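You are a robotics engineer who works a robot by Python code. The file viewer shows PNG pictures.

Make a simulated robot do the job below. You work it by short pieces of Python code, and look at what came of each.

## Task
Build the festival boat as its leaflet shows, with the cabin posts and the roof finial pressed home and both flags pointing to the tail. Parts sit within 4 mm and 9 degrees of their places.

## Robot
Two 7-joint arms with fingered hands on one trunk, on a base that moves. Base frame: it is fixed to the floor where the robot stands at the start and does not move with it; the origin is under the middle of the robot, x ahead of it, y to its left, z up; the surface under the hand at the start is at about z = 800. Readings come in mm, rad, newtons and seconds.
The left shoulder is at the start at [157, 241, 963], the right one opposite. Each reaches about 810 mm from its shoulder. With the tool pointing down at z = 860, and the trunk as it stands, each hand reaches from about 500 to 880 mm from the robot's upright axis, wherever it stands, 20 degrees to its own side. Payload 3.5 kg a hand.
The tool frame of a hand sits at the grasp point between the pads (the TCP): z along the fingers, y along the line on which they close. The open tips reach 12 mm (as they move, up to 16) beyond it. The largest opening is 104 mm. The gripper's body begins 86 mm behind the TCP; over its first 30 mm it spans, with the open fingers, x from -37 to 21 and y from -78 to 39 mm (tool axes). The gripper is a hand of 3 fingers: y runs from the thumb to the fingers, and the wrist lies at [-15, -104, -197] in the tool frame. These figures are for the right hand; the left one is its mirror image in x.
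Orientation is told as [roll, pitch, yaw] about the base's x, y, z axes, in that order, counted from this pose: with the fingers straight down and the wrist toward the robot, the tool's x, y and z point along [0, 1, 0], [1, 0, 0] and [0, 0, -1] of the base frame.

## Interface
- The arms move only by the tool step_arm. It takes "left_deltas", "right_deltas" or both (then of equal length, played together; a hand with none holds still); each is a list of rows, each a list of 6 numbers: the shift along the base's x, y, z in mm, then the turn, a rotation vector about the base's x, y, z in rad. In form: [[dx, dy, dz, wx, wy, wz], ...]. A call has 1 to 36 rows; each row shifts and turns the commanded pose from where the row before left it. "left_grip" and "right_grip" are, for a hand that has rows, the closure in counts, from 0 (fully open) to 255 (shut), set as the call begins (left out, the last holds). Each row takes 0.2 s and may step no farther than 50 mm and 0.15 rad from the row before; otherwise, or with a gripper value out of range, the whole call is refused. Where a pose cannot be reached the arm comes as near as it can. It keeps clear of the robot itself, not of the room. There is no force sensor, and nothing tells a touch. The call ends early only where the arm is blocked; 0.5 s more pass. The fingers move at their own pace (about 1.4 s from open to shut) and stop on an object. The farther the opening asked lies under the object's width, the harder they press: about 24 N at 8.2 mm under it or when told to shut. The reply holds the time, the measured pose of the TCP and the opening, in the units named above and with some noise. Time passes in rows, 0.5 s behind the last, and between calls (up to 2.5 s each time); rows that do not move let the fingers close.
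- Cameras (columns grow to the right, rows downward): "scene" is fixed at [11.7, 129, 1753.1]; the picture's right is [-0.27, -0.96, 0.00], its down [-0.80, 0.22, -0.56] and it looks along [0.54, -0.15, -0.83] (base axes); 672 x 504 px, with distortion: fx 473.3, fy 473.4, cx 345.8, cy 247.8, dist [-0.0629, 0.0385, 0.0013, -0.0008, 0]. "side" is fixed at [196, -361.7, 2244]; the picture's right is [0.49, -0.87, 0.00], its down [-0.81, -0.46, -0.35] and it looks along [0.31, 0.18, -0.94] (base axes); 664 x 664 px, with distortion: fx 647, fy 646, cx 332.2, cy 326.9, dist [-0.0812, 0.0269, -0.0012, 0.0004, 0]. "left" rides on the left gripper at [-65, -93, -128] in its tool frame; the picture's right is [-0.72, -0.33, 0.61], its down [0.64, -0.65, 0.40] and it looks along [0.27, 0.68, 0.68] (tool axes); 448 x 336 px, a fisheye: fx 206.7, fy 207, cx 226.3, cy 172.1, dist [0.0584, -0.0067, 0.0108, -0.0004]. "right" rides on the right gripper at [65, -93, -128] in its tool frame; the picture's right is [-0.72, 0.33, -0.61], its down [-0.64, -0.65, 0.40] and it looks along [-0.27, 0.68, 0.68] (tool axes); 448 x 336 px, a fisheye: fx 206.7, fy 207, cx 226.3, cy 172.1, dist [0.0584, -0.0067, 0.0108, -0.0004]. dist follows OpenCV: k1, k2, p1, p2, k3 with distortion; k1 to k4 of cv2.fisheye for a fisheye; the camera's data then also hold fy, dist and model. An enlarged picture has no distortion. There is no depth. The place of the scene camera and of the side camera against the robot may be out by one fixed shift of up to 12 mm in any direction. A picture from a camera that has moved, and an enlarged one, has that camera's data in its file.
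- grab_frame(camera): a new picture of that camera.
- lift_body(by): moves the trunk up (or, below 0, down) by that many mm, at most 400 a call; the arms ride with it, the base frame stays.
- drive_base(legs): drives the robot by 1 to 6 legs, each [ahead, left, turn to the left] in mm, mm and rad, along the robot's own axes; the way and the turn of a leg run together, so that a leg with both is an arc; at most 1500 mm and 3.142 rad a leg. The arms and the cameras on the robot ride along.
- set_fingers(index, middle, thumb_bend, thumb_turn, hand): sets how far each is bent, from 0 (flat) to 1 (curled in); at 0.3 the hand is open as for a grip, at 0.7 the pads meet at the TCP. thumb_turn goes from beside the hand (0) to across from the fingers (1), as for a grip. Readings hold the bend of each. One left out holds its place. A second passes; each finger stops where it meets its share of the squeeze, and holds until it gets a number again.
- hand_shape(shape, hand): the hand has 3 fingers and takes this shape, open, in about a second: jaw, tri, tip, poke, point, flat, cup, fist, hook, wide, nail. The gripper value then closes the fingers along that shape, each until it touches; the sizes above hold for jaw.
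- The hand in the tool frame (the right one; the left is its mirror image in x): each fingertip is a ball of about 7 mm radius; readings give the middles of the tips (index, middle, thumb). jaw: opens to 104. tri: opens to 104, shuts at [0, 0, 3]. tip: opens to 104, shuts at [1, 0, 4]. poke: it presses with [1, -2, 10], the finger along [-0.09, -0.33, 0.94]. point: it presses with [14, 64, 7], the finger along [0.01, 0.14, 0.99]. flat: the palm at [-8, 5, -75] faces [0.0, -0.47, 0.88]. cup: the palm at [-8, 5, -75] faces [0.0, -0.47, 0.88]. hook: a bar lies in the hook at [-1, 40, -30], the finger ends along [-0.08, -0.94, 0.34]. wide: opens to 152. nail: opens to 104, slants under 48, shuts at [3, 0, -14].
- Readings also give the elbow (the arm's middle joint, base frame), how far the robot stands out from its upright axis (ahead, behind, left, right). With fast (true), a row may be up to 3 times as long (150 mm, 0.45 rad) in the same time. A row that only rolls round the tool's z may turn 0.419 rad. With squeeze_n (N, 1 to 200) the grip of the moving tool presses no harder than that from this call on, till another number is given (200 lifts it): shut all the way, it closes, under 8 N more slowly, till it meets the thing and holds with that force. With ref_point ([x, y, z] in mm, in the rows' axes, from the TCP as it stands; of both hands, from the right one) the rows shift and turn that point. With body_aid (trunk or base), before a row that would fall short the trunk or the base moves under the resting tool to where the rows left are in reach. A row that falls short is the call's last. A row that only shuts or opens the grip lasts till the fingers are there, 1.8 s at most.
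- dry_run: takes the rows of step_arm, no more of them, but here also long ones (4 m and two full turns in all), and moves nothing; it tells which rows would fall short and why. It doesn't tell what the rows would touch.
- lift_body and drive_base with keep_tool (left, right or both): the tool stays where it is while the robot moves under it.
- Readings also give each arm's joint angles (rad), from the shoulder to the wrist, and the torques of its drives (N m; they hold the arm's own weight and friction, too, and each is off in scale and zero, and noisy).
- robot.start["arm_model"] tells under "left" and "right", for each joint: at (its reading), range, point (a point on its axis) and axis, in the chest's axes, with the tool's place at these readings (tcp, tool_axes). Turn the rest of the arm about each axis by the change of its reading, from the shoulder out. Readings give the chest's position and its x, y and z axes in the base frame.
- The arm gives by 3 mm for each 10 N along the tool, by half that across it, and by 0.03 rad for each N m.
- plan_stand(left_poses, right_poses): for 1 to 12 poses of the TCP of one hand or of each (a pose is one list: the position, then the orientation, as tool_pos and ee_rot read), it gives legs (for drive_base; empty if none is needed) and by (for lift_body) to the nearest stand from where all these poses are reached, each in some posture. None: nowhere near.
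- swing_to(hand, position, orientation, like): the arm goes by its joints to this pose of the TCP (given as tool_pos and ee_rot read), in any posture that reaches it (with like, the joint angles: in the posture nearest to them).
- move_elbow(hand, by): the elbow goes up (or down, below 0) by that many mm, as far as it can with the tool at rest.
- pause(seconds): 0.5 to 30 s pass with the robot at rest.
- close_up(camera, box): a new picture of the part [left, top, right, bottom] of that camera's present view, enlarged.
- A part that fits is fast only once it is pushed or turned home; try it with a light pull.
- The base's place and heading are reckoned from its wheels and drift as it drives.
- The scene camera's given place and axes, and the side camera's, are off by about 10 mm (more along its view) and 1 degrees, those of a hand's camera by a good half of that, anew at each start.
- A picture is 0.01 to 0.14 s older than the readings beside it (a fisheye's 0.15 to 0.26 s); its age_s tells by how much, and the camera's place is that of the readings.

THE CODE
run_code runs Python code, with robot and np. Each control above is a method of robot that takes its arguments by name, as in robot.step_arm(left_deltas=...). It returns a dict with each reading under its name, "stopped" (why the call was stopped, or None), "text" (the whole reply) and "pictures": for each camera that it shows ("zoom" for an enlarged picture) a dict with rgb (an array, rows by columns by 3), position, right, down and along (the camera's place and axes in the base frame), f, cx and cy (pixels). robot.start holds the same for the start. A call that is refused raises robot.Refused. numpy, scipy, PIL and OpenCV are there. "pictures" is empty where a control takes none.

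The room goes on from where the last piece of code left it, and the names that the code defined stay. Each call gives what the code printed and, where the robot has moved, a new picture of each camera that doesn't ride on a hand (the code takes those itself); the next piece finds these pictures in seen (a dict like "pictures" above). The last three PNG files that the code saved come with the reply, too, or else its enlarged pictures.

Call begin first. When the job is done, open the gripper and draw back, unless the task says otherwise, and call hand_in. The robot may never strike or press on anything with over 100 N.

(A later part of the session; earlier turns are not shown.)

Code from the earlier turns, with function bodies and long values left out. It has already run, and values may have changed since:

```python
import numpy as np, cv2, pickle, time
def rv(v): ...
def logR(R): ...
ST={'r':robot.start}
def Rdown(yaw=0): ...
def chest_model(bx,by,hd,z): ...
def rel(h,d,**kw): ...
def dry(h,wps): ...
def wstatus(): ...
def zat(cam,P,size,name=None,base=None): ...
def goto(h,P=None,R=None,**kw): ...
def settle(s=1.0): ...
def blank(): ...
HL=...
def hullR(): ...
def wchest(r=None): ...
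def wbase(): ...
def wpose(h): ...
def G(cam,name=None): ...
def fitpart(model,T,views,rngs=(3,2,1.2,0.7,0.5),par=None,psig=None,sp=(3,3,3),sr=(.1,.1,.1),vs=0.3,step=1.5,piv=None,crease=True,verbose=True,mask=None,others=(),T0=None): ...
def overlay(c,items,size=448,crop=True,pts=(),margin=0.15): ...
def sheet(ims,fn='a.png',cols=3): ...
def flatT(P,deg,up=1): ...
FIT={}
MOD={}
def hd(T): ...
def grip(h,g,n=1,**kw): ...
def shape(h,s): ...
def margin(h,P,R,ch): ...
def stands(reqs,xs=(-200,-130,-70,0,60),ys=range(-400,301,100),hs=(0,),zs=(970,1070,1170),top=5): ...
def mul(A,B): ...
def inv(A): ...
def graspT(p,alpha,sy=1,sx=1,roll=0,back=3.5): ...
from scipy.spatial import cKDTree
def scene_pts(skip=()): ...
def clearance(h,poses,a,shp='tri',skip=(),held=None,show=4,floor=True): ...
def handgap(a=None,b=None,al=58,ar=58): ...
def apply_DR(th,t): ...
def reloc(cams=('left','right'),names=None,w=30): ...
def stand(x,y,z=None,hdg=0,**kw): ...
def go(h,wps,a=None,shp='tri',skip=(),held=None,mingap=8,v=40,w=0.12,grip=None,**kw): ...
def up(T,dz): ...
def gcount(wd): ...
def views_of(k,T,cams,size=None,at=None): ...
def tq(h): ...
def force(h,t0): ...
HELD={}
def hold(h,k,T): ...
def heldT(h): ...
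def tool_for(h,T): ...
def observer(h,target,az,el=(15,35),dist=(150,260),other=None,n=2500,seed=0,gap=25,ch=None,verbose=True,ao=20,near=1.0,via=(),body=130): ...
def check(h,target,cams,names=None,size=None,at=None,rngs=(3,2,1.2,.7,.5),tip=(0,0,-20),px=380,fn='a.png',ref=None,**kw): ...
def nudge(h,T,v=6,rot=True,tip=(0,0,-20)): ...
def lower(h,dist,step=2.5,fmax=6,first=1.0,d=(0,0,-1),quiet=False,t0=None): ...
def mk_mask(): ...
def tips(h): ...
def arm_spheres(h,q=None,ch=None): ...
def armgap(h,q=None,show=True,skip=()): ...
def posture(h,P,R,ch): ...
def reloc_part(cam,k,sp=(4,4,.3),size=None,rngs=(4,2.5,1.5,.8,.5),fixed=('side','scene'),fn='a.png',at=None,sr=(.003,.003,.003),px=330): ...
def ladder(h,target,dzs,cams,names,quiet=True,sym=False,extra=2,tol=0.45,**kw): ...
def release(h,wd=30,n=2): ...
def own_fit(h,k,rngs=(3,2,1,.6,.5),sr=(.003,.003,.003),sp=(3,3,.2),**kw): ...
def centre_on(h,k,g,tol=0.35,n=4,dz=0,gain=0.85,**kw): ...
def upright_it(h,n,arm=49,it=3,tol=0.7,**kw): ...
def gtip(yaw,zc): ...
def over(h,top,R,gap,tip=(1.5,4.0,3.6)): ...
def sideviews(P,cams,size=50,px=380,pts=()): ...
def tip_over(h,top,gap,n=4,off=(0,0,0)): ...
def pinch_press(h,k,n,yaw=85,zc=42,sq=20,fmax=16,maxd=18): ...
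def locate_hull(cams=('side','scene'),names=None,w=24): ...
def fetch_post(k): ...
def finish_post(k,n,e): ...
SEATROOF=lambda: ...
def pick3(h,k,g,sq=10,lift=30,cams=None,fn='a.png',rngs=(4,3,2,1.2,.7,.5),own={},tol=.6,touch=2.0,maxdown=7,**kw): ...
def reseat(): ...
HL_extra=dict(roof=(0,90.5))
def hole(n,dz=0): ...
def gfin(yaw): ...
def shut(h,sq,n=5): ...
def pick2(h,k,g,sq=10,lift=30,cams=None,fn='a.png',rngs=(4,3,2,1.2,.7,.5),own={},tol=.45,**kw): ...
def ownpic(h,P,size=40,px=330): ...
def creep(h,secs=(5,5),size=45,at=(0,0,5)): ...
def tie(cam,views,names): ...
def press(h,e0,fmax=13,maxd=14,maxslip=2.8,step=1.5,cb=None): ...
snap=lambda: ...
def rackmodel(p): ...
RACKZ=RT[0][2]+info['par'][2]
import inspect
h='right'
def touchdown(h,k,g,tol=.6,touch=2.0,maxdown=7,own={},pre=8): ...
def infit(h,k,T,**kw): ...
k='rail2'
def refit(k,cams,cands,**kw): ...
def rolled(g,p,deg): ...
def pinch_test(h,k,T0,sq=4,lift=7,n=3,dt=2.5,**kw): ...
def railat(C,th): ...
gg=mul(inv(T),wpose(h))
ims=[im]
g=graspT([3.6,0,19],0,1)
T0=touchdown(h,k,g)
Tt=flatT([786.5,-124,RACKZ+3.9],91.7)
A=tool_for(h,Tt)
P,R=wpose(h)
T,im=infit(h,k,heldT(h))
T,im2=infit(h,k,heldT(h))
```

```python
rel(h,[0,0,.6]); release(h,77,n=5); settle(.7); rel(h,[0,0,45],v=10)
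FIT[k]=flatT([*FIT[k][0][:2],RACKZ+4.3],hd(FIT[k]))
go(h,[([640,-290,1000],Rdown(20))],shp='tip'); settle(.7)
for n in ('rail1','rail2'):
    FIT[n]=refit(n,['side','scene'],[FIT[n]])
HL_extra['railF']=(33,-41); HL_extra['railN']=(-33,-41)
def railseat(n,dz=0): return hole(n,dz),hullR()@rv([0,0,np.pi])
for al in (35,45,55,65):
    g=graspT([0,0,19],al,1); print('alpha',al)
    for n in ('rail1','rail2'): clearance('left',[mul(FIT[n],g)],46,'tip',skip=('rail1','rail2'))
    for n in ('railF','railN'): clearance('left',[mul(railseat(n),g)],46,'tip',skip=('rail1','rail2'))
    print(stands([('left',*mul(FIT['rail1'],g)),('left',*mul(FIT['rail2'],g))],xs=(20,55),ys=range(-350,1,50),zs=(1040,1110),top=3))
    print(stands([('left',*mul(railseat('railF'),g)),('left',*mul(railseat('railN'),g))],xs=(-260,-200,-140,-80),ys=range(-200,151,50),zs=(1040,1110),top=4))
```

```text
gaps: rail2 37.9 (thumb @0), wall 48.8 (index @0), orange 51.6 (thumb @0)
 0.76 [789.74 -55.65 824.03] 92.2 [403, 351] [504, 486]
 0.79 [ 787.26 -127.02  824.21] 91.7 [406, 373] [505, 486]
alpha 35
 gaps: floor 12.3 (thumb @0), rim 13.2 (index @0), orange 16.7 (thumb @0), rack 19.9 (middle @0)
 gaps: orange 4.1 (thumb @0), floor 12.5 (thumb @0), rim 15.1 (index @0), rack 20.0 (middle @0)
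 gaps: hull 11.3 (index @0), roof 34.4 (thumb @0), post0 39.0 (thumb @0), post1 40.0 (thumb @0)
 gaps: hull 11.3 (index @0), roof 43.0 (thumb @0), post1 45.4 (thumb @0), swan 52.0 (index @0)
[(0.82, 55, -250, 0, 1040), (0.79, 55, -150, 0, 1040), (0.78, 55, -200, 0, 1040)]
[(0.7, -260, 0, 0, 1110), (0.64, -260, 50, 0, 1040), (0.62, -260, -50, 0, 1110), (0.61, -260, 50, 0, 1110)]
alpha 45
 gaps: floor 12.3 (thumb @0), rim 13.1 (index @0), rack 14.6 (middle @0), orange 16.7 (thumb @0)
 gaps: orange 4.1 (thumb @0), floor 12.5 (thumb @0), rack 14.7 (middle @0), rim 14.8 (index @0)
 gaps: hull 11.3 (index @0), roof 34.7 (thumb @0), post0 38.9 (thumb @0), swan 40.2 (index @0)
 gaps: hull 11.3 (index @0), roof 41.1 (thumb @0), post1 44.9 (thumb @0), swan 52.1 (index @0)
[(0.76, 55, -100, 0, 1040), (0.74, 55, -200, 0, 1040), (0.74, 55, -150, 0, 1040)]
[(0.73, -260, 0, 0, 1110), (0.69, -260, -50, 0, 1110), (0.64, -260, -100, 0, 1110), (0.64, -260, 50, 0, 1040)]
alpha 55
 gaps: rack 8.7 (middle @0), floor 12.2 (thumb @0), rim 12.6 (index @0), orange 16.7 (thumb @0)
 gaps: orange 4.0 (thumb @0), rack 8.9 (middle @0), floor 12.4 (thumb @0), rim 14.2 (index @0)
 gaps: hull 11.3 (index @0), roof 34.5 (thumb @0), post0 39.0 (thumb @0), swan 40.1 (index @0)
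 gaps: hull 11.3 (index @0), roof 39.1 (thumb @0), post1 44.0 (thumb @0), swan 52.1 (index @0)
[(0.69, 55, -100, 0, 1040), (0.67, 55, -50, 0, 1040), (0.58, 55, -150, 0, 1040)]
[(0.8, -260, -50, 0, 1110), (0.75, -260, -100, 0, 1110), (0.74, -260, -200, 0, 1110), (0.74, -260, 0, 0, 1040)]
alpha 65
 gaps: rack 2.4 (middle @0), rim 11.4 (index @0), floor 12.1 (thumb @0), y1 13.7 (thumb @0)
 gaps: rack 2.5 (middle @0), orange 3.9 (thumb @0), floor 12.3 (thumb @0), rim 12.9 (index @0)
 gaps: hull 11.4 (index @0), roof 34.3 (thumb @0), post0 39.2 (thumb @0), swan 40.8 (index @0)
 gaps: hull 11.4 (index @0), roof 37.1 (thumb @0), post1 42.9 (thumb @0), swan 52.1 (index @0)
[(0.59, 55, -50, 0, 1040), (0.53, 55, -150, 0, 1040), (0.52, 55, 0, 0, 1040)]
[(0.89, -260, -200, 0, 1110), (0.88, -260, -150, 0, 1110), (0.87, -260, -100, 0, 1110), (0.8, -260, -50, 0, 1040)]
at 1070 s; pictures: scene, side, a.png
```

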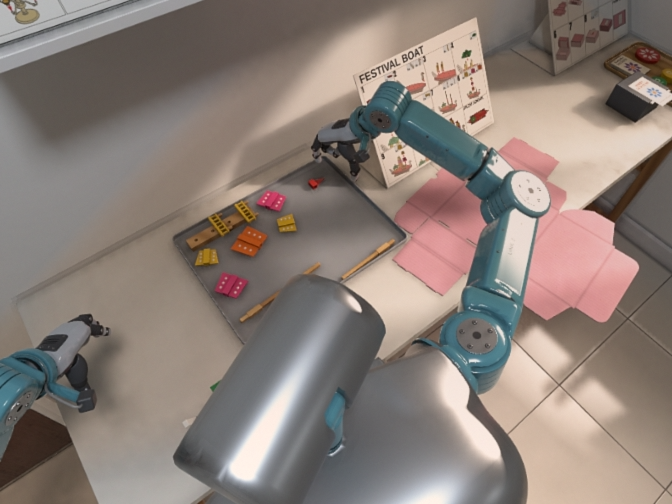

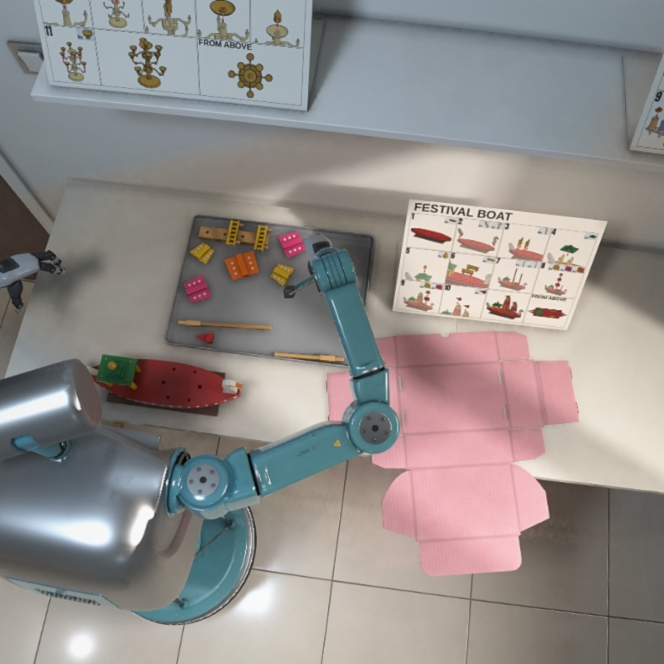

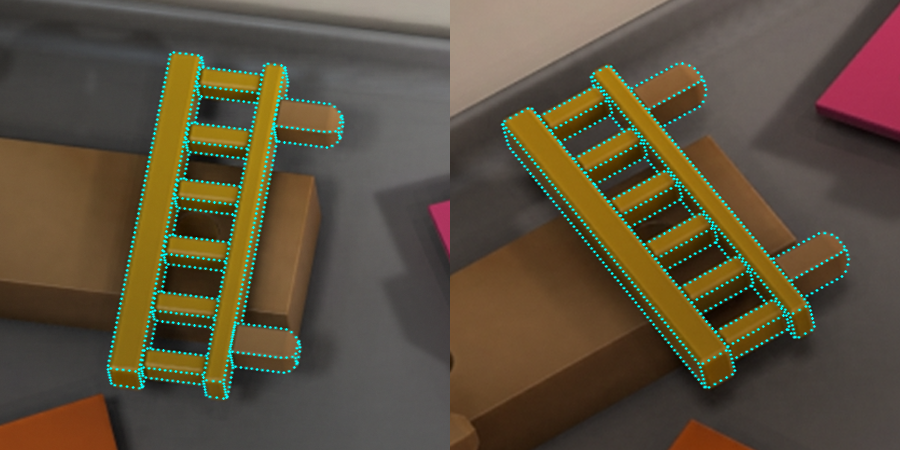

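```python
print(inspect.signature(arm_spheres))
SP=None
def armgap_at(h,q,ch,skip=()):
    C,Rr=arm_spheres(h,q,ch); res=[((cKDTree(v).query(C)[0]-Rr).min(),k) for k,v in scene_pts(tuple(skip)).items()]
    res.append((np.where(C[:,0]+Rr*.7>297,C[:,2]-Rr-804,999).min(),'floor')); res.sort(); return res[0]
def rank(reqs,xs,ys,zs,top=6,skip=()):
    out=[]; pts=scene_pts(tuple(skip)); names=list(pts); lab=np.concatenate([[i]*len(pts[n]) for i,n in enumerate(names)]); tr=cKDTree(np.vstack([pts[n] for n in names]))
    for x in xs:
        for y in ys:
            for z in zs:
                ch=chest_model(x,y,0,z); ms=[]; gs=[]
                for h_,P,R in reqs:
                    p=posture(h_,P,R,ch); m=margin(h_,P,R,ch)
                    if p is None or m<0: break
                    C,Rr=arm_spheres(h_,p[0],ch); d,i=tr.query(C); j=(d-Rr).argmin(); fl=np.where(C[:,0]+Rr*.7>297,C[:,2]-Rr-804,999).min()
                    ms.append(min(m,p[1])); gs.append(min(((d-Rr)[j],names[lab[i[j]]]),(fl,'floor')))
                else:
                    gmin=min(gs); out.append((min(min(ms),.5)+min(gmin[0],70)/140,x,y,z,round(min(ms),2),round(gmin[0]),gmin[1]))
    out.sort(reverse=True)
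    for o in out[:top]: print('  stand',o[1:4],'margin',o[4],'armgap',o[5],o[6])
    return out
g=graspT([0,0,19],50,1)
rank([('left',*mul(FIT['rail1'],g)),('left',*mul(FIT['rail2'],g))],(30,55),range(-300,51,50),(1070,1110,1150),top=8)
rank([('left',*mul(railseat('railF'),g)),('left',*mul(railseat('railN'),g))],(-260,-200,-140),range(-100,151,50),(1070,1110,1170),top=10);
```

```text
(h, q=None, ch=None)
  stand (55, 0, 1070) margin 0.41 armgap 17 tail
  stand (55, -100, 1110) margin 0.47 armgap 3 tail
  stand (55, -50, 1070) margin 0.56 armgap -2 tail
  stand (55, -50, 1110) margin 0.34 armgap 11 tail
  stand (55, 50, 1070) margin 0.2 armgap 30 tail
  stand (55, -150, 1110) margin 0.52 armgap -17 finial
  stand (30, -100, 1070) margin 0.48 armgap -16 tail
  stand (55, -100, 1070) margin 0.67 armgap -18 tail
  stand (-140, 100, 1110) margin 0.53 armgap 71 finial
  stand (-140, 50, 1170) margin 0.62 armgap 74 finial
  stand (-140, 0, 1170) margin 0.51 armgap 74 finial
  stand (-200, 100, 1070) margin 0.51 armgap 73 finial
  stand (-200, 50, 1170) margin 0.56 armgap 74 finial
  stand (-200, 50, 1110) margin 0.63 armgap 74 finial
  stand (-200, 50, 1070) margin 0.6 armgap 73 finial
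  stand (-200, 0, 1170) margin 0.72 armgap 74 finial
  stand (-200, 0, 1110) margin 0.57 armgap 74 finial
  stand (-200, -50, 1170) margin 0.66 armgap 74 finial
at 1070 s; pictures: none, as the robot has not moved
```

```python
print(chest_model(0,0,0.3,1110)[1][:,0],chest_model(0,0,10,1110)[1][:,0]); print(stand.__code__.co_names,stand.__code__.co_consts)
def rank(reqs,xs,ys,zs,hs=(0,),top=6,skip=()):
    out=[]; pts=scene_pts(tuple(skip)); names=list(pts); lab=np.concatenate([[i]*len(pts[n]) for i,n in enumerate(names)]); tr=cKDTree(np.vstack([pts[n] for n in names]))
    for hh in hs:
      for x in xs:
        for y in ys:
            for z in zs:
                ch=chest_model(x,y,hh,z); ms=[]; gs=[]
                for h_,P,R in reqs:
                    p=posture(h_,P,R,ch); m=margin(h_,P,R,ch)
                    if p is None or m<0: break
                    C,Rr=arm_spheres(h_,p[0],ch); d,i=tr.query(C); j=(d-Rr).argmin(); fl=np.where(C[:,0]+Rr*.7>297,C[:,2]-Rr-804,999).min()
                    ms.append(min(m,p[1])); gs.append(min(((d-Rr)[j],names[lab[i[j]]]),(fl,'floor')))
                else:
                    gmin=min(gs); out.append((min(min(ms),.5)+min(gmin[0],70)/140,x,y,z,hh,round(min(ms),2),round(gmin[0]),gmin[1]))
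    out.sort(reverse=True)
    for o in out[:top]: print('  stand',o[1:5],'margin',o[5],'armgap',o[6],o[7])
    return out
for al in (40,50):
    g=graspT([0,0,19],al,1); print('alpha',al,'right hand')
    for n in ('rail1','rail2'): clearance('right',[mul(FIT[n],g)],46,'tip',skip=('rail1','rail2'))
    for n in ('railF','railN'): clearance('right',[mul(railseat(n),g)],46,'tip',skip=('rail1','rail2'))
    rank([('right',*mul(FIT['rail1'],g)),('right',*mul(FIT['rail2'],g))],(30,55),range(0,401,50),(1070,1110,1150),top=4)
    rank([('right',*mul(railseat('railF'),g)),('right',*mul(railseat('railN'),g))],(-320,-260,-200,-140),range(0,451,50),(1070,1110,1170),top=4);
```

```text
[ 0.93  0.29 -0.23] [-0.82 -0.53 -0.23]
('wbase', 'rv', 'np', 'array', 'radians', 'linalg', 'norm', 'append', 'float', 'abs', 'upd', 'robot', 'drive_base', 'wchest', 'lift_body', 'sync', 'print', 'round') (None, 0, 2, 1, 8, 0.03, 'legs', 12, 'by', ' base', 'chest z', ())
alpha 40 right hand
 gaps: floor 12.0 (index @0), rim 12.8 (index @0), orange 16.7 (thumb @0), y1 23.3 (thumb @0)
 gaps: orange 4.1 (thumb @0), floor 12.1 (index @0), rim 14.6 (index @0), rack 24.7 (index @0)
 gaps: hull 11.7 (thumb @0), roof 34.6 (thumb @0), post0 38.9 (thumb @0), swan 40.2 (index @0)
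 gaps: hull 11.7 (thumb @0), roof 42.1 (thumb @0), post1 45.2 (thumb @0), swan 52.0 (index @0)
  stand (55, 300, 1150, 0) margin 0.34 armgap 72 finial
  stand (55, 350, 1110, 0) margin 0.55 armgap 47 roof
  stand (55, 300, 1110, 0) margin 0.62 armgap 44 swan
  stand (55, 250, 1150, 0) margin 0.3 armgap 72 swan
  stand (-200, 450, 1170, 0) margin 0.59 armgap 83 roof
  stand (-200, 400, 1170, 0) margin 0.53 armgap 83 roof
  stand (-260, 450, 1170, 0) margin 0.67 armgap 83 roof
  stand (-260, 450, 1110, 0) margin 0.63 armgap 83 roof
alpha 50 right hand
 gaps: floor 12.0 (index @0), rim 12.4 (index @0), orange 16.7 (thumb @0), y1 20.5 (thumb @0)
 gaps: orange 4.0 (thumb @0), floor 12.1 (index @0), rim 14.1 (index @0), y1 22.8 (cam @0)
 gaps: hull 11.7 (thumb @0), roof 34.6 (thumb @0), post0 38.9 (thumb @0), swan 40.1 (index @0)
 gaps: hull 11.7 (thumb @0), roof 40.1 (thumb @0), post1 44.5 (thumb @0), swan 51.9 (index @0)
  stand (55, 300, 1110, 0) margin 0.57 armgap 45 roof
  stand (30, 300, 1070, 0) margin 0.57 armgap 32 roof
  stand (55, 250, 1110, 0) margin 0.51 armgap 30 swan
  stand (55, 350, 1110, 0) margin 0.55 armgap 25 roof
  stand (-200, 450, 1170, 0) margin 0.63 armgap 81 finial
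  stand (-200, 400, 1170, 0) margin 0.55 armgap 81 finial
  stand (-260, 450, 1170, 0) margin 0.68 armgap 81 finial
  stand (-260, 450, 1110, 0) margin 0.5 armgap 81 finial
at 1070 s; pictures: none, as the robot has not moved
```

```python
for al in (35,45):
    g=graspT([0,0,19],al,1); print('alpha',al)
    rank([('left',*mul(FIT['rail1'],g)),('left',*mul(FIT['rail2'],g))],(30,55),range(-150,301,50),(1070,1110,1150),hs=(0,-.25,-.5),top=8)
    rank([('left',*mul(FIT['rail1'],g)),('left',*mul(FIT['rail2'],g))],(55,),range(-150,301,25),(1070,1090,1110,1130,1150),hs=(0,),top=4)
```

```text
alpha 35
  stand (55, 200, 1070, -0.5) margin 0.62 armgap 77 floor
  stand (55, 150, 1110, -0.5) margin 0.7 armgap 77 tail
  stand (55, 100, 1150, -0.5) margin 0.7 armgap 80 tail
  stand (30, 150, 1110, -0.5) margin 0.52 armgap 71 tail
  stand (30, 100, 1150, -0.5) margin 0.51 armgap 78 tail
  stand (55, 50, 1150, -0.5) margin 0.87 armgap 64 tail
  stand (55, 150, 1150, -0.5) margin 0.45 armgap 92 tail
  stand (30, 200, 1070, -0.5) margin 0.45 armgap 67 tail
  stand (55, -50, 1070, 0) margin 0.48 armgap 25 tail
  stand (55, -75, 1090, 0) margin 0.51 armgap 20 finial
  stand (55, -50, 1090, 0) margin 0.44 armgap 26 tail
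  stand (55, -100, 1110, 0) margin 0.49 armgap 17 finial
alpha 45
  stand (55, 200, 1110, -0.5) margin 0.52 armgap 75 floor
  stand (55, 150, 1150, -0.5) margin 0.52 armgap 82 tail
  stand (55, 150, 1110, -0.5) margin 0.75 armgap 68 tail
  stand (55, 100, 1150, -0.5) margin 0.73 armgap 64 tail
  stand (30, 100, 1150, -0.5) margin 0.55 armgap 63 tail
  stand (30, 150, 1110, -0.5) margin 0.59 armgap 60 tail
  stand (55, 0, 1150, -0.25) margin 0.56 armgap 53 tail
  stand (30, 200, 1070, -0.5) margin 0.57 armgap 53 floor
  stand (55, -50, 1070, 0) margin 0.53 armgap 10 tail
  stand (55, -25, 1070, 0) margin 0.47 armgap 14 tail
  stand (55, -100, 1110, 0) margin 0.49 armgap 12 finial
  stand (55, -25, 1090, 0) margin 0.4 armgap 23 tail
at 1070 s; pictures: none, as the robot has not moved
```

```python
stand(48,150,1110,hdg=-28); settle(); wstatus(); armgap('left'); armgap('right')
h='left'; k='rail1'; shape(h,'tip'); grip(h,gcount(78),n=3,squeeze_n=6)
g=graspT([0,0,19],45,1); A=mul(FIT[k],g)
print(dry(h,[up(A,90),up(A,40),A]))
```

```text
base [ 50.21 153.1   -0.5 ] chest z 1110.0
left [ 545.19  126.07 1018.96] x [0.85 0.52 0.  ] y [ 0.52 -0.85  0.  ] z [ 0. -0. -1.] w 103.6 
   q [ 1.27  0.93 -0.47  2.3   1.36 -1.75  0.57] elb [ 526.74  433.79 1032.6 ]
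right [ 392.45 -437.24 1002.85] x [0.17 0.99 0.  ] y [ 0.99 -0.17 -0.01] z [-0.01  0.   -1.  ] w 74.9 
   q [ 1.67  1.13 -1.1   1.66  1.44 -1.31  0.17] elb [  32.88 -407.39 1102.8 ]
base [ 50.21 153.1   -0.5 ] chest [ 119.67  113.97 1109.9 ] t 1073.3
 arm left tail 169, shelf 171, floor 172
 arm right floor 346, swan 348, hull 359
every row is in reach
left fingertips at the last pose, as now bent (base frame): [[791.0, 284.0, 824.0], [728.0, 302.0, 854.0], [706.0, 247.0, 824.0]]
at 1076 s; pictures: scene, side
```

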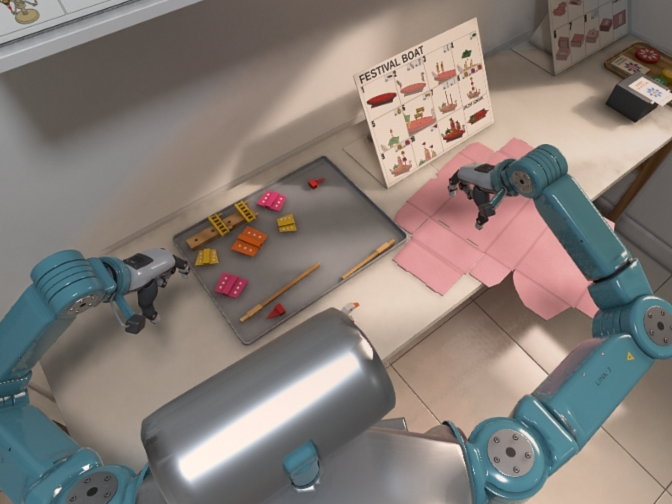

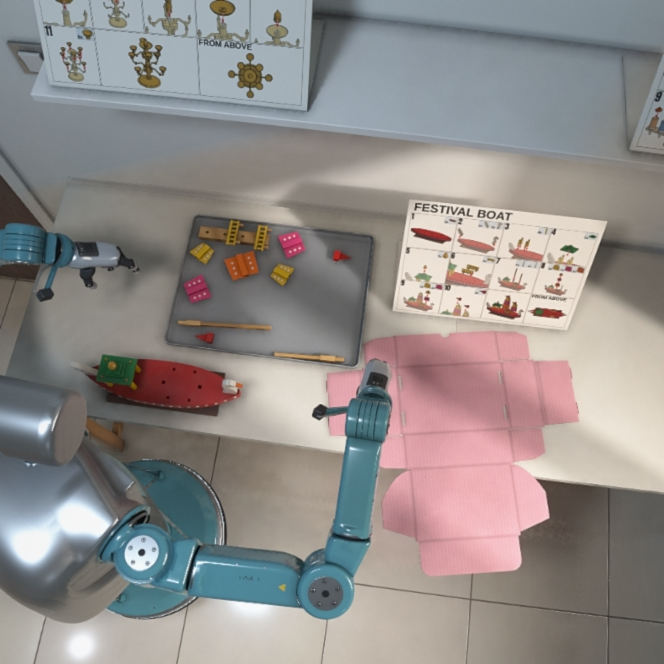

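```python
go(h,[up(A,100)],shp='tip'); armgap(h); go(h,[up(A,45)],shp='tip',v=20); settle(.8); armgap(h)
vs=views_of(k,FIT[k],[h],150); res=[]
for dx in (-6,0,6):
    for dy in (-6,0,6):
        T,info=fitpart(MOD[k],(FIT[k][0]+[dx,dy,0],FIT[k][1]),vs,rngs=(4,2.5,1.5,.8,.5),sp=(5,5,.3),sr=(.003,.003,.03),mask=mk_mask(),verbose=False,vs=.01); res.append((info['inl'][0]/info['nvis'][0],T))
res.sort(key=lambda t:-t[0]); s,T=res[0]; print(s,FIT[k][0]-T[0],hd(FIT[k])-hd(T))
sheet([overlay(vs[0],[(MOD[k],T)],500)])
```

```text
gaps: wall 44.7 (index @13), floor 112.3 (thumb @13), swan inf (index @0)
 arm left tail 79, floor 85, roof 121
 gaps: rail1 36.2 (thumb @3), wall 43.0 (index @0), orange 50.1 (thumb @3)
 arm left floor 64, tail 69, hull 111
0.7809798270893372 [ 1.62  3.83 -0.21] 0.30240727648336474
at 1081 s; pictures: scene, side, a.png
```

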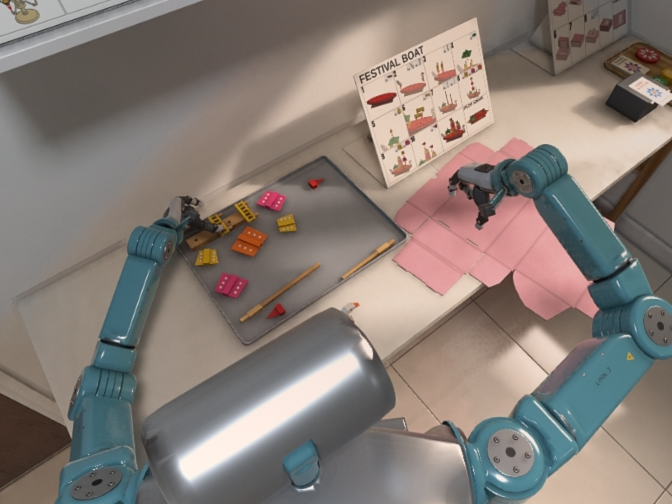

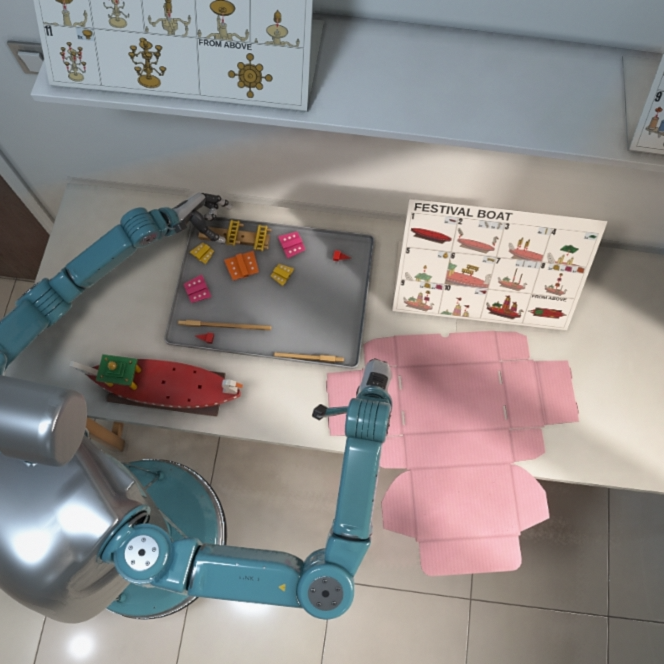

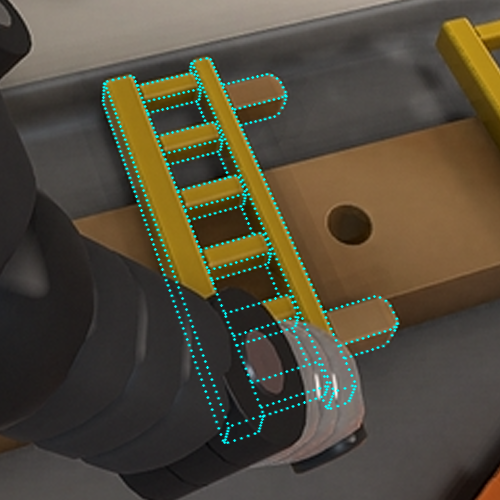

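```python
d=FIT[k][0]-T[0]; d[2]=0; apply_DR(0,d)
A=mul(FIT[k],g); goto(h,*up(A,14),v=8); settle(.6); centre_on(h,k,g,tol=.7,n=2,gain=.75,dz=12); t0=tq(h)
rel(h,[0,0,-8],v=3); settle(.6); print(force(h,t0)); centre_on(h,k,g,tol=.5,n=4,gain=.75,dz=0); print(force(h,t0)); armgap(h)
def tipsin(h,T): return [mul(inv(T),(t,np.eye(3)))[0] for t in tips(h)]
T0=own_fit(h,k); print(tipsin(h,T0)); T,im=infit(h,k,T0)
vs=views_of(k,FIT[k],['side','scene'],120)
sheet([overlay(zat(h,T0[0],120),[(MOD[k],T0)],450,pts=tips(h))]+[overlay(v,[(MOD[k],FIT[k])],450,pts=tips(h),margin=.4) for v in vs])
```

```text
centre [ 2.21  0.37 -0.32] tool axes [0.43 2.22 0.03]
  centre [-0.42 -0.07  0.13] tool axes [-0.13 -0.42 -0.06]
[-0.11  0.02 -0.08]
  centre [ 0.5  -0.78 -4.16] tool axes [2.36 0.46 3.51]
  centre [-0.76  0.08 -0.68] tool axes [ 0.55 -0.75  0.4 ]
  centre [-0.06 -0.49 -0.45] tool axes [-0.03 -0.08  0.66]
[ 0.06 -0.32 -0.23]
 arm left floor 49, tail 62, hull 101
[array([-0.36, 46.18, 20.06]), array([29.3 , -4.42, 61.88]), array([  0.72, -47.02,  19.54])]
 P [789.21 -55.73 824.21] x [ 0.   -0.01  1.  ] tips in part [-0.44 46.17 20.11] [  0.33 -47.03  19.28] 374/482 78.8
at 1088 s; pictures: scene, side, a.png
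```

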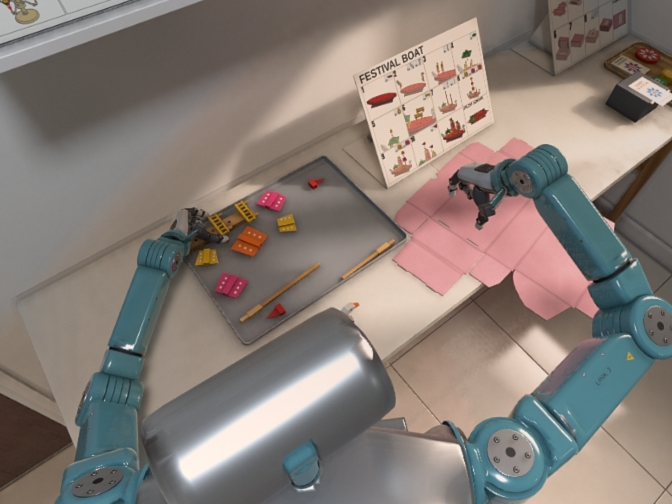

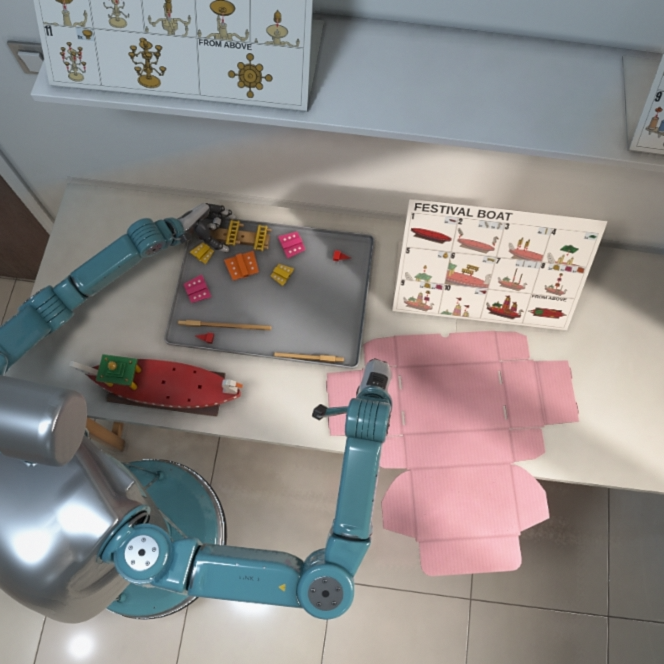

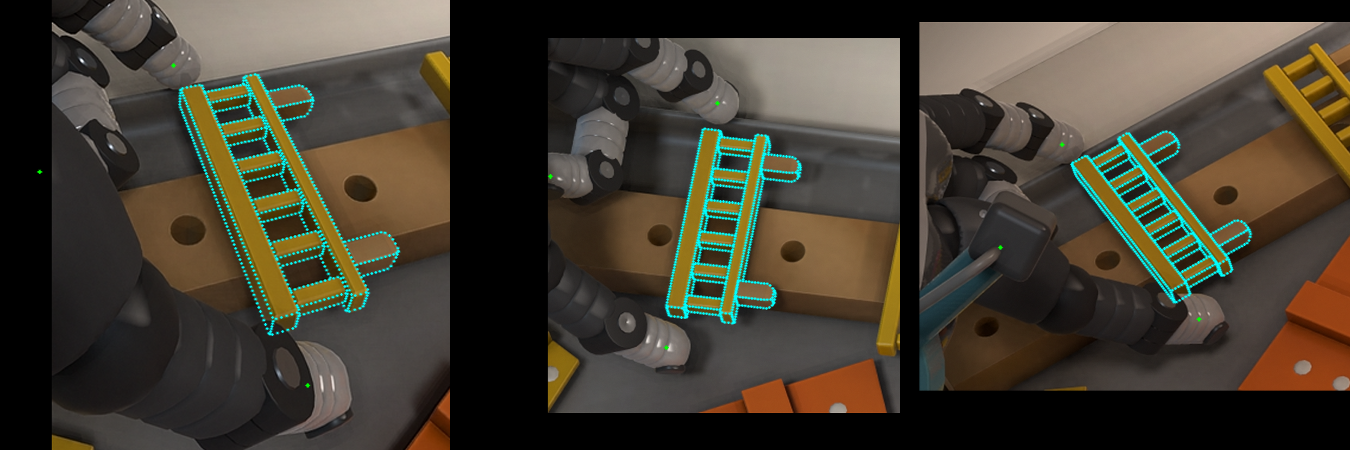

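```python
ST['t0']=t0; rel(h,[0,-.7,0]); T=pinch_test(h,k,T0,sq=5,lift=7,n=4,dt=4)
```

```text
closed [[0.3, 39.5, 4.6], [8.0, -3.0, -56.9], [0.0, -39.7, 3.0]] 64.7 [-0.01 -0.01  0.02]
 part moved [0.78 0.87 0.05]
 lifted [[0.3, 39.5, 4.6], [8.0, -3.0, -56.9], [0.0, -39.7, 3.0]]
 P [790.77 -55.1  831.55] x [ 0.   -0.04  1.  ] tips in part [-1.02 38.99 17.54] [  0.09 -40.22  17.97] 369/456 64.7
 P [790.74 -55.12 831.5 ] x [ 0.   -0.04  1.  ] tips in part [-1.04 39.01 17.54] [  0.09 -40.2   17.97] 368/456 64.7
 P [790.75 -55.12 831.49] x [ 0.   -0.04  1.  ] tips in part [-1.04 39.   17.53] [  0.1  -40.2   17.97] 369/456 64.7
 P [790.75 -55.12 831.49] x [ 0.   -0.04  1.  ] tips in part [-1.04 39.   17.53] [  0.1  -40.2   17.97] 367/456 64.7
at 1105 s; pictures: scene, side, a.png
```

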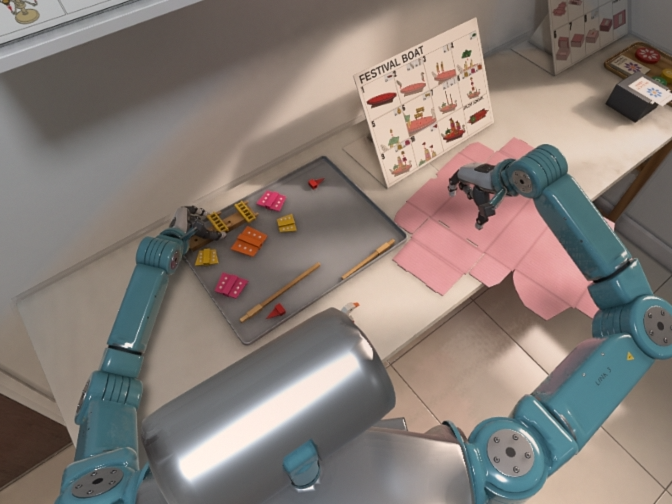

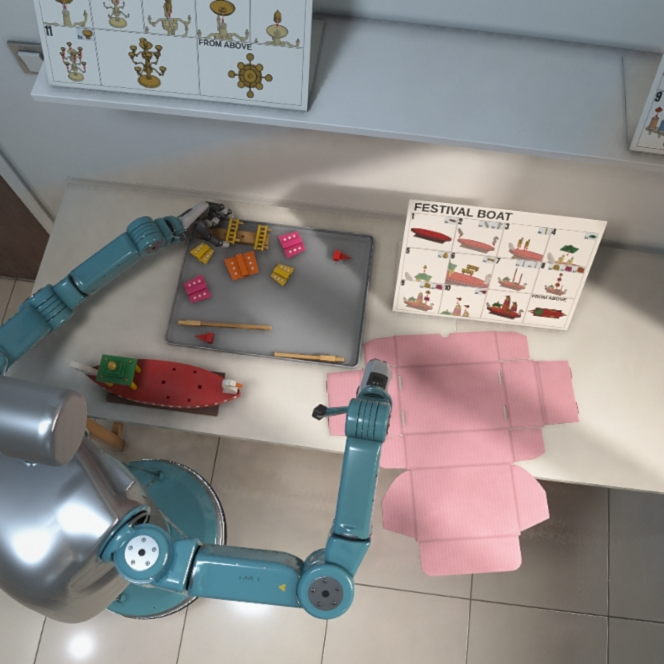

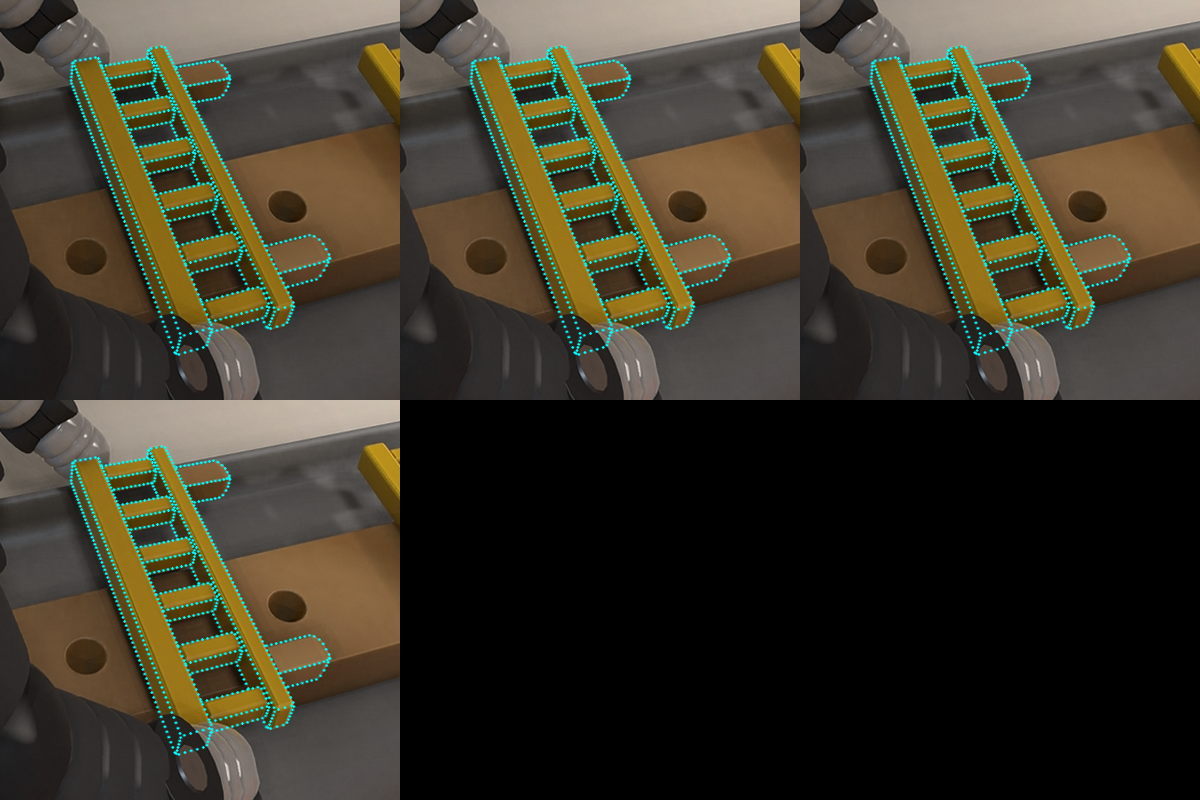

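```python
hold(h,k,T); FIT[k]=T; P,R=wpose(h)
Rf=tool_for(h,railseat('railF'))[1]; Rc=rv([0,0,wbase()[2]])@Rf
print(np.degrees(logR(Rc@R.T)))
go(h,[(P+[0,0,60],R),(P+[-60,0,150],R)],a=40,shp='tip',held=HELD[h],mingap=3,v=25)
go(h,[([640,-40,1030],Rc)],a=40,shp='tip',held=HELD[h],v=25,w=.09); settle(.6); armgap(h); wstatus()
T,im=infit(h,k,heldT(h)); hold(h,k,T); FIT[k]=T; sheet([im])
```

```text
[ 54.93 -86.12 -91.09]
 gaps: rack 8.2 (part @0), floor 20.2 (thumb @0), rim 22.1 (index @0)
 gaps: floor 168.6 (thumb @4)
 arm left shelf 139, tail 155, floor 190
left [ 639.96  -40.07 1031.03] x [ 0.65 -0.33  0.68] y [-0.45 -0.89  0.  ] z [ 0.61 -0.31 -0.73] w 64.7 
   q [ 1.49  0.68 -0.9   1.86  1.23 -1.16 -0.74] elb [ 553.31  350.38 1050.8 ]
right [ 394.07 -433.41 1002.78] x [0.17 0.99 0.  ] y [ 0.99 -0.17 -0.01] z [-0.01  0.   -1.  ] w 74.9 
   q [ 1.67  1.13 -1.1   1.66  1.44 -1.31  0.17] elb [  32.88 -407.39 1102.8 ]
base [ 51.83 156.94  -0.5 ] chest [ 121.2   117.84 1110.2 ] t 1113.2
 P [ 641.7   -41.96 1010.2 ] x [-0.89  0.45  0.04] tips in part [-0.25 38.62 17.85] [  1.11 -40.59  18.44] 307/457 64.7
at 1113 s; pictures: scene, side, a.png
```

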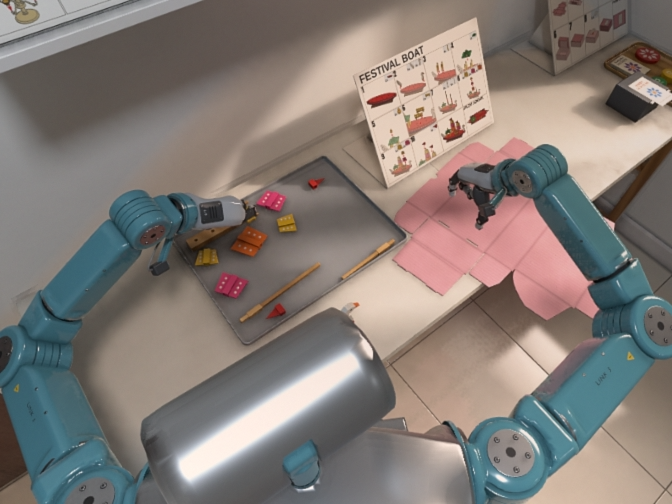

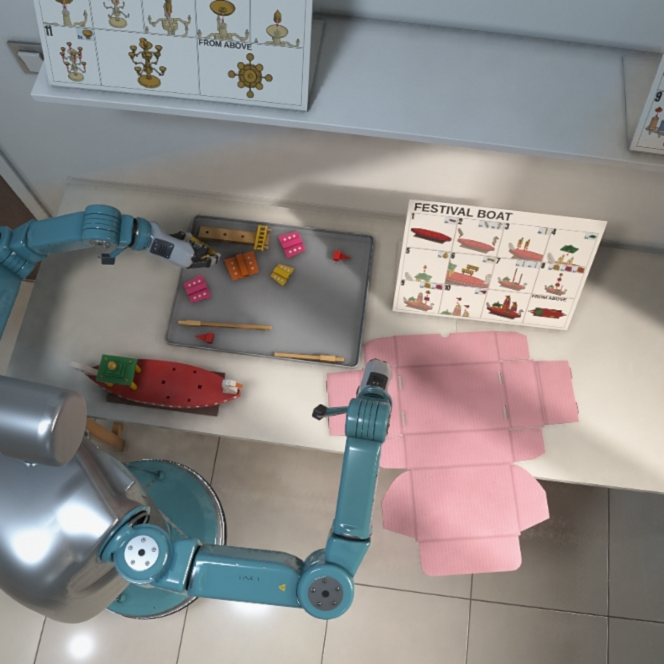

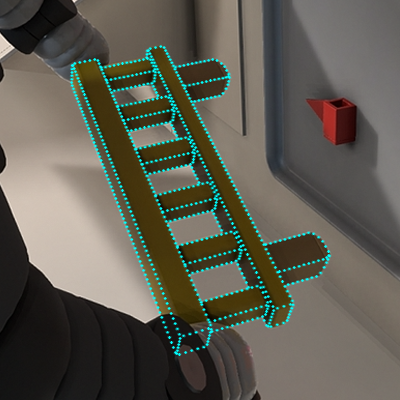

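```python
stand(-170,50,1135,hdg=0); settle(); wstatus(); locate_hull(); 
Tt=railseat('railF'); A=tool_for(h,Tt)
go(h,[up(A,130)],a=40,shp='tip',held=HELD[h],v=25); armgap(h); settle(.7)
O=observer('right',Tt[0]+[0,0,5],(-110,-20),el=(12,35),dist=(150,230),other=[A,up(A,60),up(A,130)],ao=40)
blank()
```

```text
base [-171.72   43.35    0.04] chest z 1135.0
left [ 431.93  177.81 1055.74] x [0.73 0.06 0.68] y [ 0.07 -1.    0.01] z [ 0.68  0.04 -0.73] w 64.7 
   q [ 1.38  0.6  -0.77  1.82  1.18 -1.25 -0.81] elb [ 152.54  444.4  1055.1 ]
right [ 425.2  -285.64 1027.47] x [-0.37  0.93  0.  ] y [ 0.93  0.37 -0.01] z [-0.01 -0.   -1.  ] w 74.9 
   q [ 1.35  0.97 -0.64  1.61  1.25 -1.52  0.1 ] elb [ 115.47 -428.11 1079.  ]
base [-171.72   43.35    0.04] chest [-103.09   45.06 1135.1 ] t 1118.6
 hull moved [ 0.03 -0.04] -0.00 deg n 12 rms 0.01
 gaps: finial 58.9 (part @5), roof 68.9 (part @5), post0 77.3 (part @7)
 arm left finial 161, roof 170, tail 173
 observer [ 502.94 -149.43  885.3 ] az,el [-107.94   25.58] d 194 margin 0.97 rot 0.67
at 1121 s; pictures: scene, side, z.png
```

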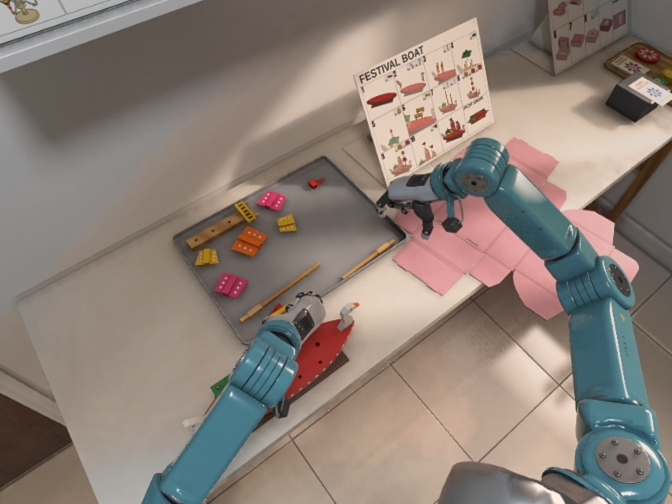

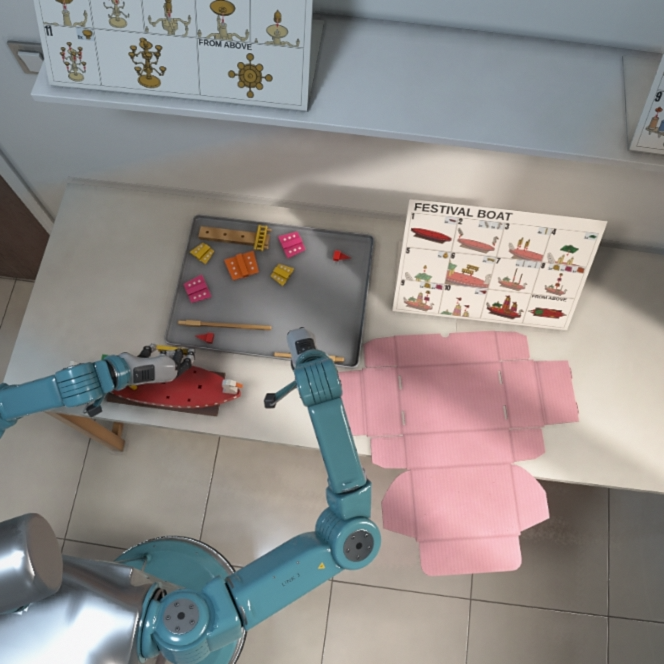

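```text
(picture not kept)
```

```python
O=observer('right',Tt[0]+[0,0,5],(-152,-128),el=(14,32),dist=(150,220),other=[A,up(A,60),up(A,130)],ao=40,gap=35)
go('right',[up(O,50),O],shp='tip',mingap=20); settle(.8); print(handgap(al=40,ar=45)); armgap('right')
reloc(); reloc()
sheet([overlay(G(c),[(MOD[k],Tt)],600,crop=False,pts=[hole(n) for n in HL]) for c in ('left','right')],cols=2)
```

```text
observer [ 437.34 -178.3   902.83] az,el [-131.31   20.55] d 212 margin 0.48 rot 0.74
 gaps: swan 34.6 (thumb @8), hull 40.7 (thumb @9), floor 64.0 (thumb @9)
(np.float64(88.9), 'index', 'index')
 arm right swan 142, hull 177, rim 261
 drift at hull [ 3.28 -7.4 ] 0.01 deg n 9 rms 0.78
 drift at hull [0.02 0.  ] -0.03 deg n 9 rms 0.77
at 1125 s; pictures: scene, side, a.png
```

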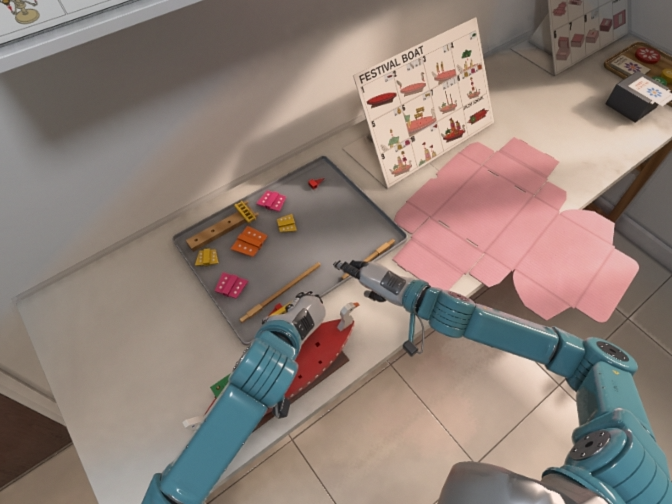

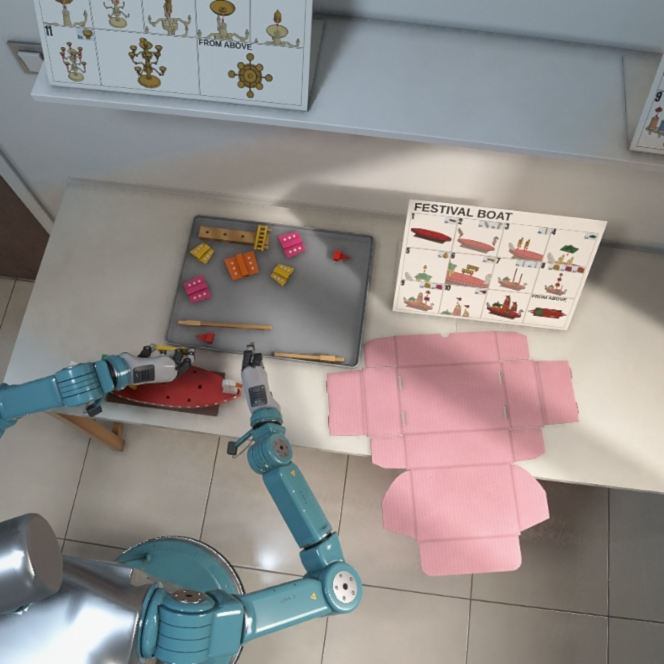

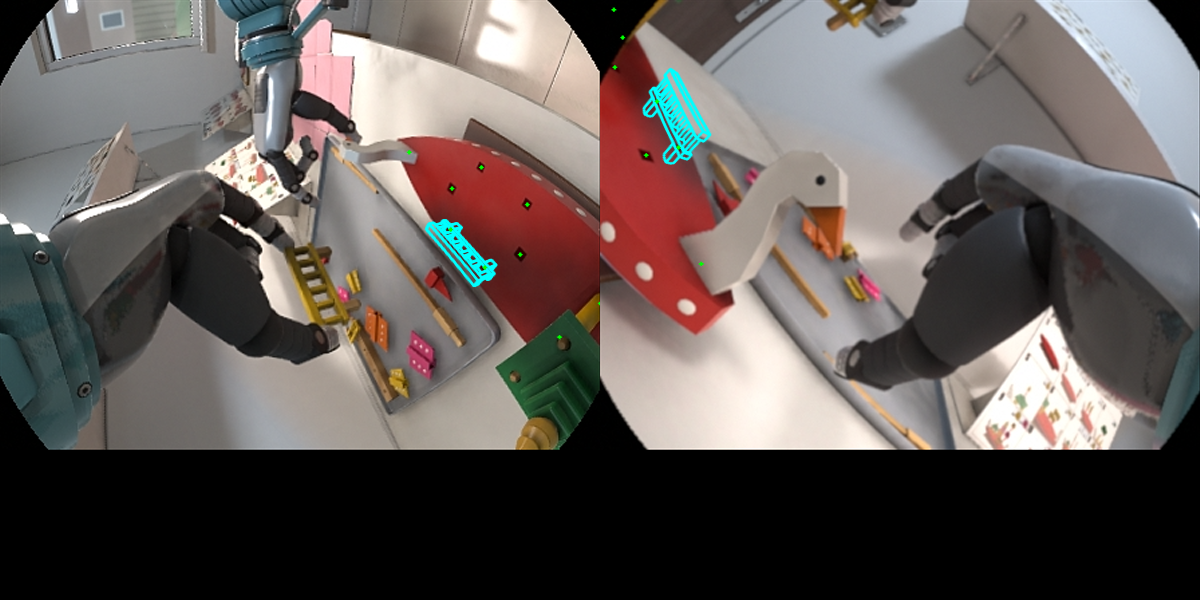

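```python
A=tool_for(h,Tt); go(h,[up(A,40)],a=40,shp='tip',held=HELD[h],v=15); settle(.7); print(handgap(al=40,ar=45))
NM=['r1','r2','main','fore','r3','r4']; cams=['left','right','scene']
FIT[k]=heldT(h); check(h,Tt,cams,NM,tip=(0,0,-12),fn=None)
e,ang=ladder(h,Tt,[24,17,13.5],cams,NM,tip=(0,0,-12),ref=[hole('r1'),hole('r2')],px=450)
```

```text
gaps: hull 28.0 (part @4), roof 38.7 (thumb @4), post0 46.3 (thumb @4)
(np.float64(85.6), 'middle', 'index')
 tie left ['r1', 'r2', 'fore', 'r3', 'r4'] [-0.04 -0.92 -0.19]
 tie right ['r1'] [0.07 0.14 0.43]
 fit inl ['le 221/459', 'ri 140/439', 'sc 72/194'] sd [0.12 0.13 0.12] [0.11 0.27 0.12] shift [0.09 0.11 0.08]
 in hand shifted [ 0.38 -0.91 -0.23] [-0.07  0.59 -0.22] 
 TIP-target [-0.05 -0.27 39.59] ang [-0.02  0.75 -0.09]
 dz 24.0 tip [ 0.8  -1.46 23.94] ang [ 0.14 -0.16 -0.07]
 dz 17.0 tip [-0.09  0.71 16.72] ang [ 0.26 -0.14 -0.01]
 dz 13.5 tip [ 0.86  1.12 13.24] ang [-0.18 -0.96 -0.16]
 dz 13.5 tip [-0.16 -1.36 13.09] ang [-0.35 -0.07 -0.14]
 tie left ['fore', 'r3', 'r4'] [-0.92 -0.5   0.27]
 tie: no holes
 fit inl ['le 145/459', 'ri 95/432', 'sc 61/192'] sd [0.17 0.18 0.17] [0.17 0.37 0.15] shift [0.06 1.04 0.03]
 in hand shifted [-0.72  0.38  0.1 ] [-0.03  0.06 -0.01] 
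 TIP-target [ 0.34  0.23 13.99] ang [ 0.43  0.11 -0.08]
 arm left finial 86, roof 95, post1 103
at 1135 s; pictures: scene, side, a.png
```

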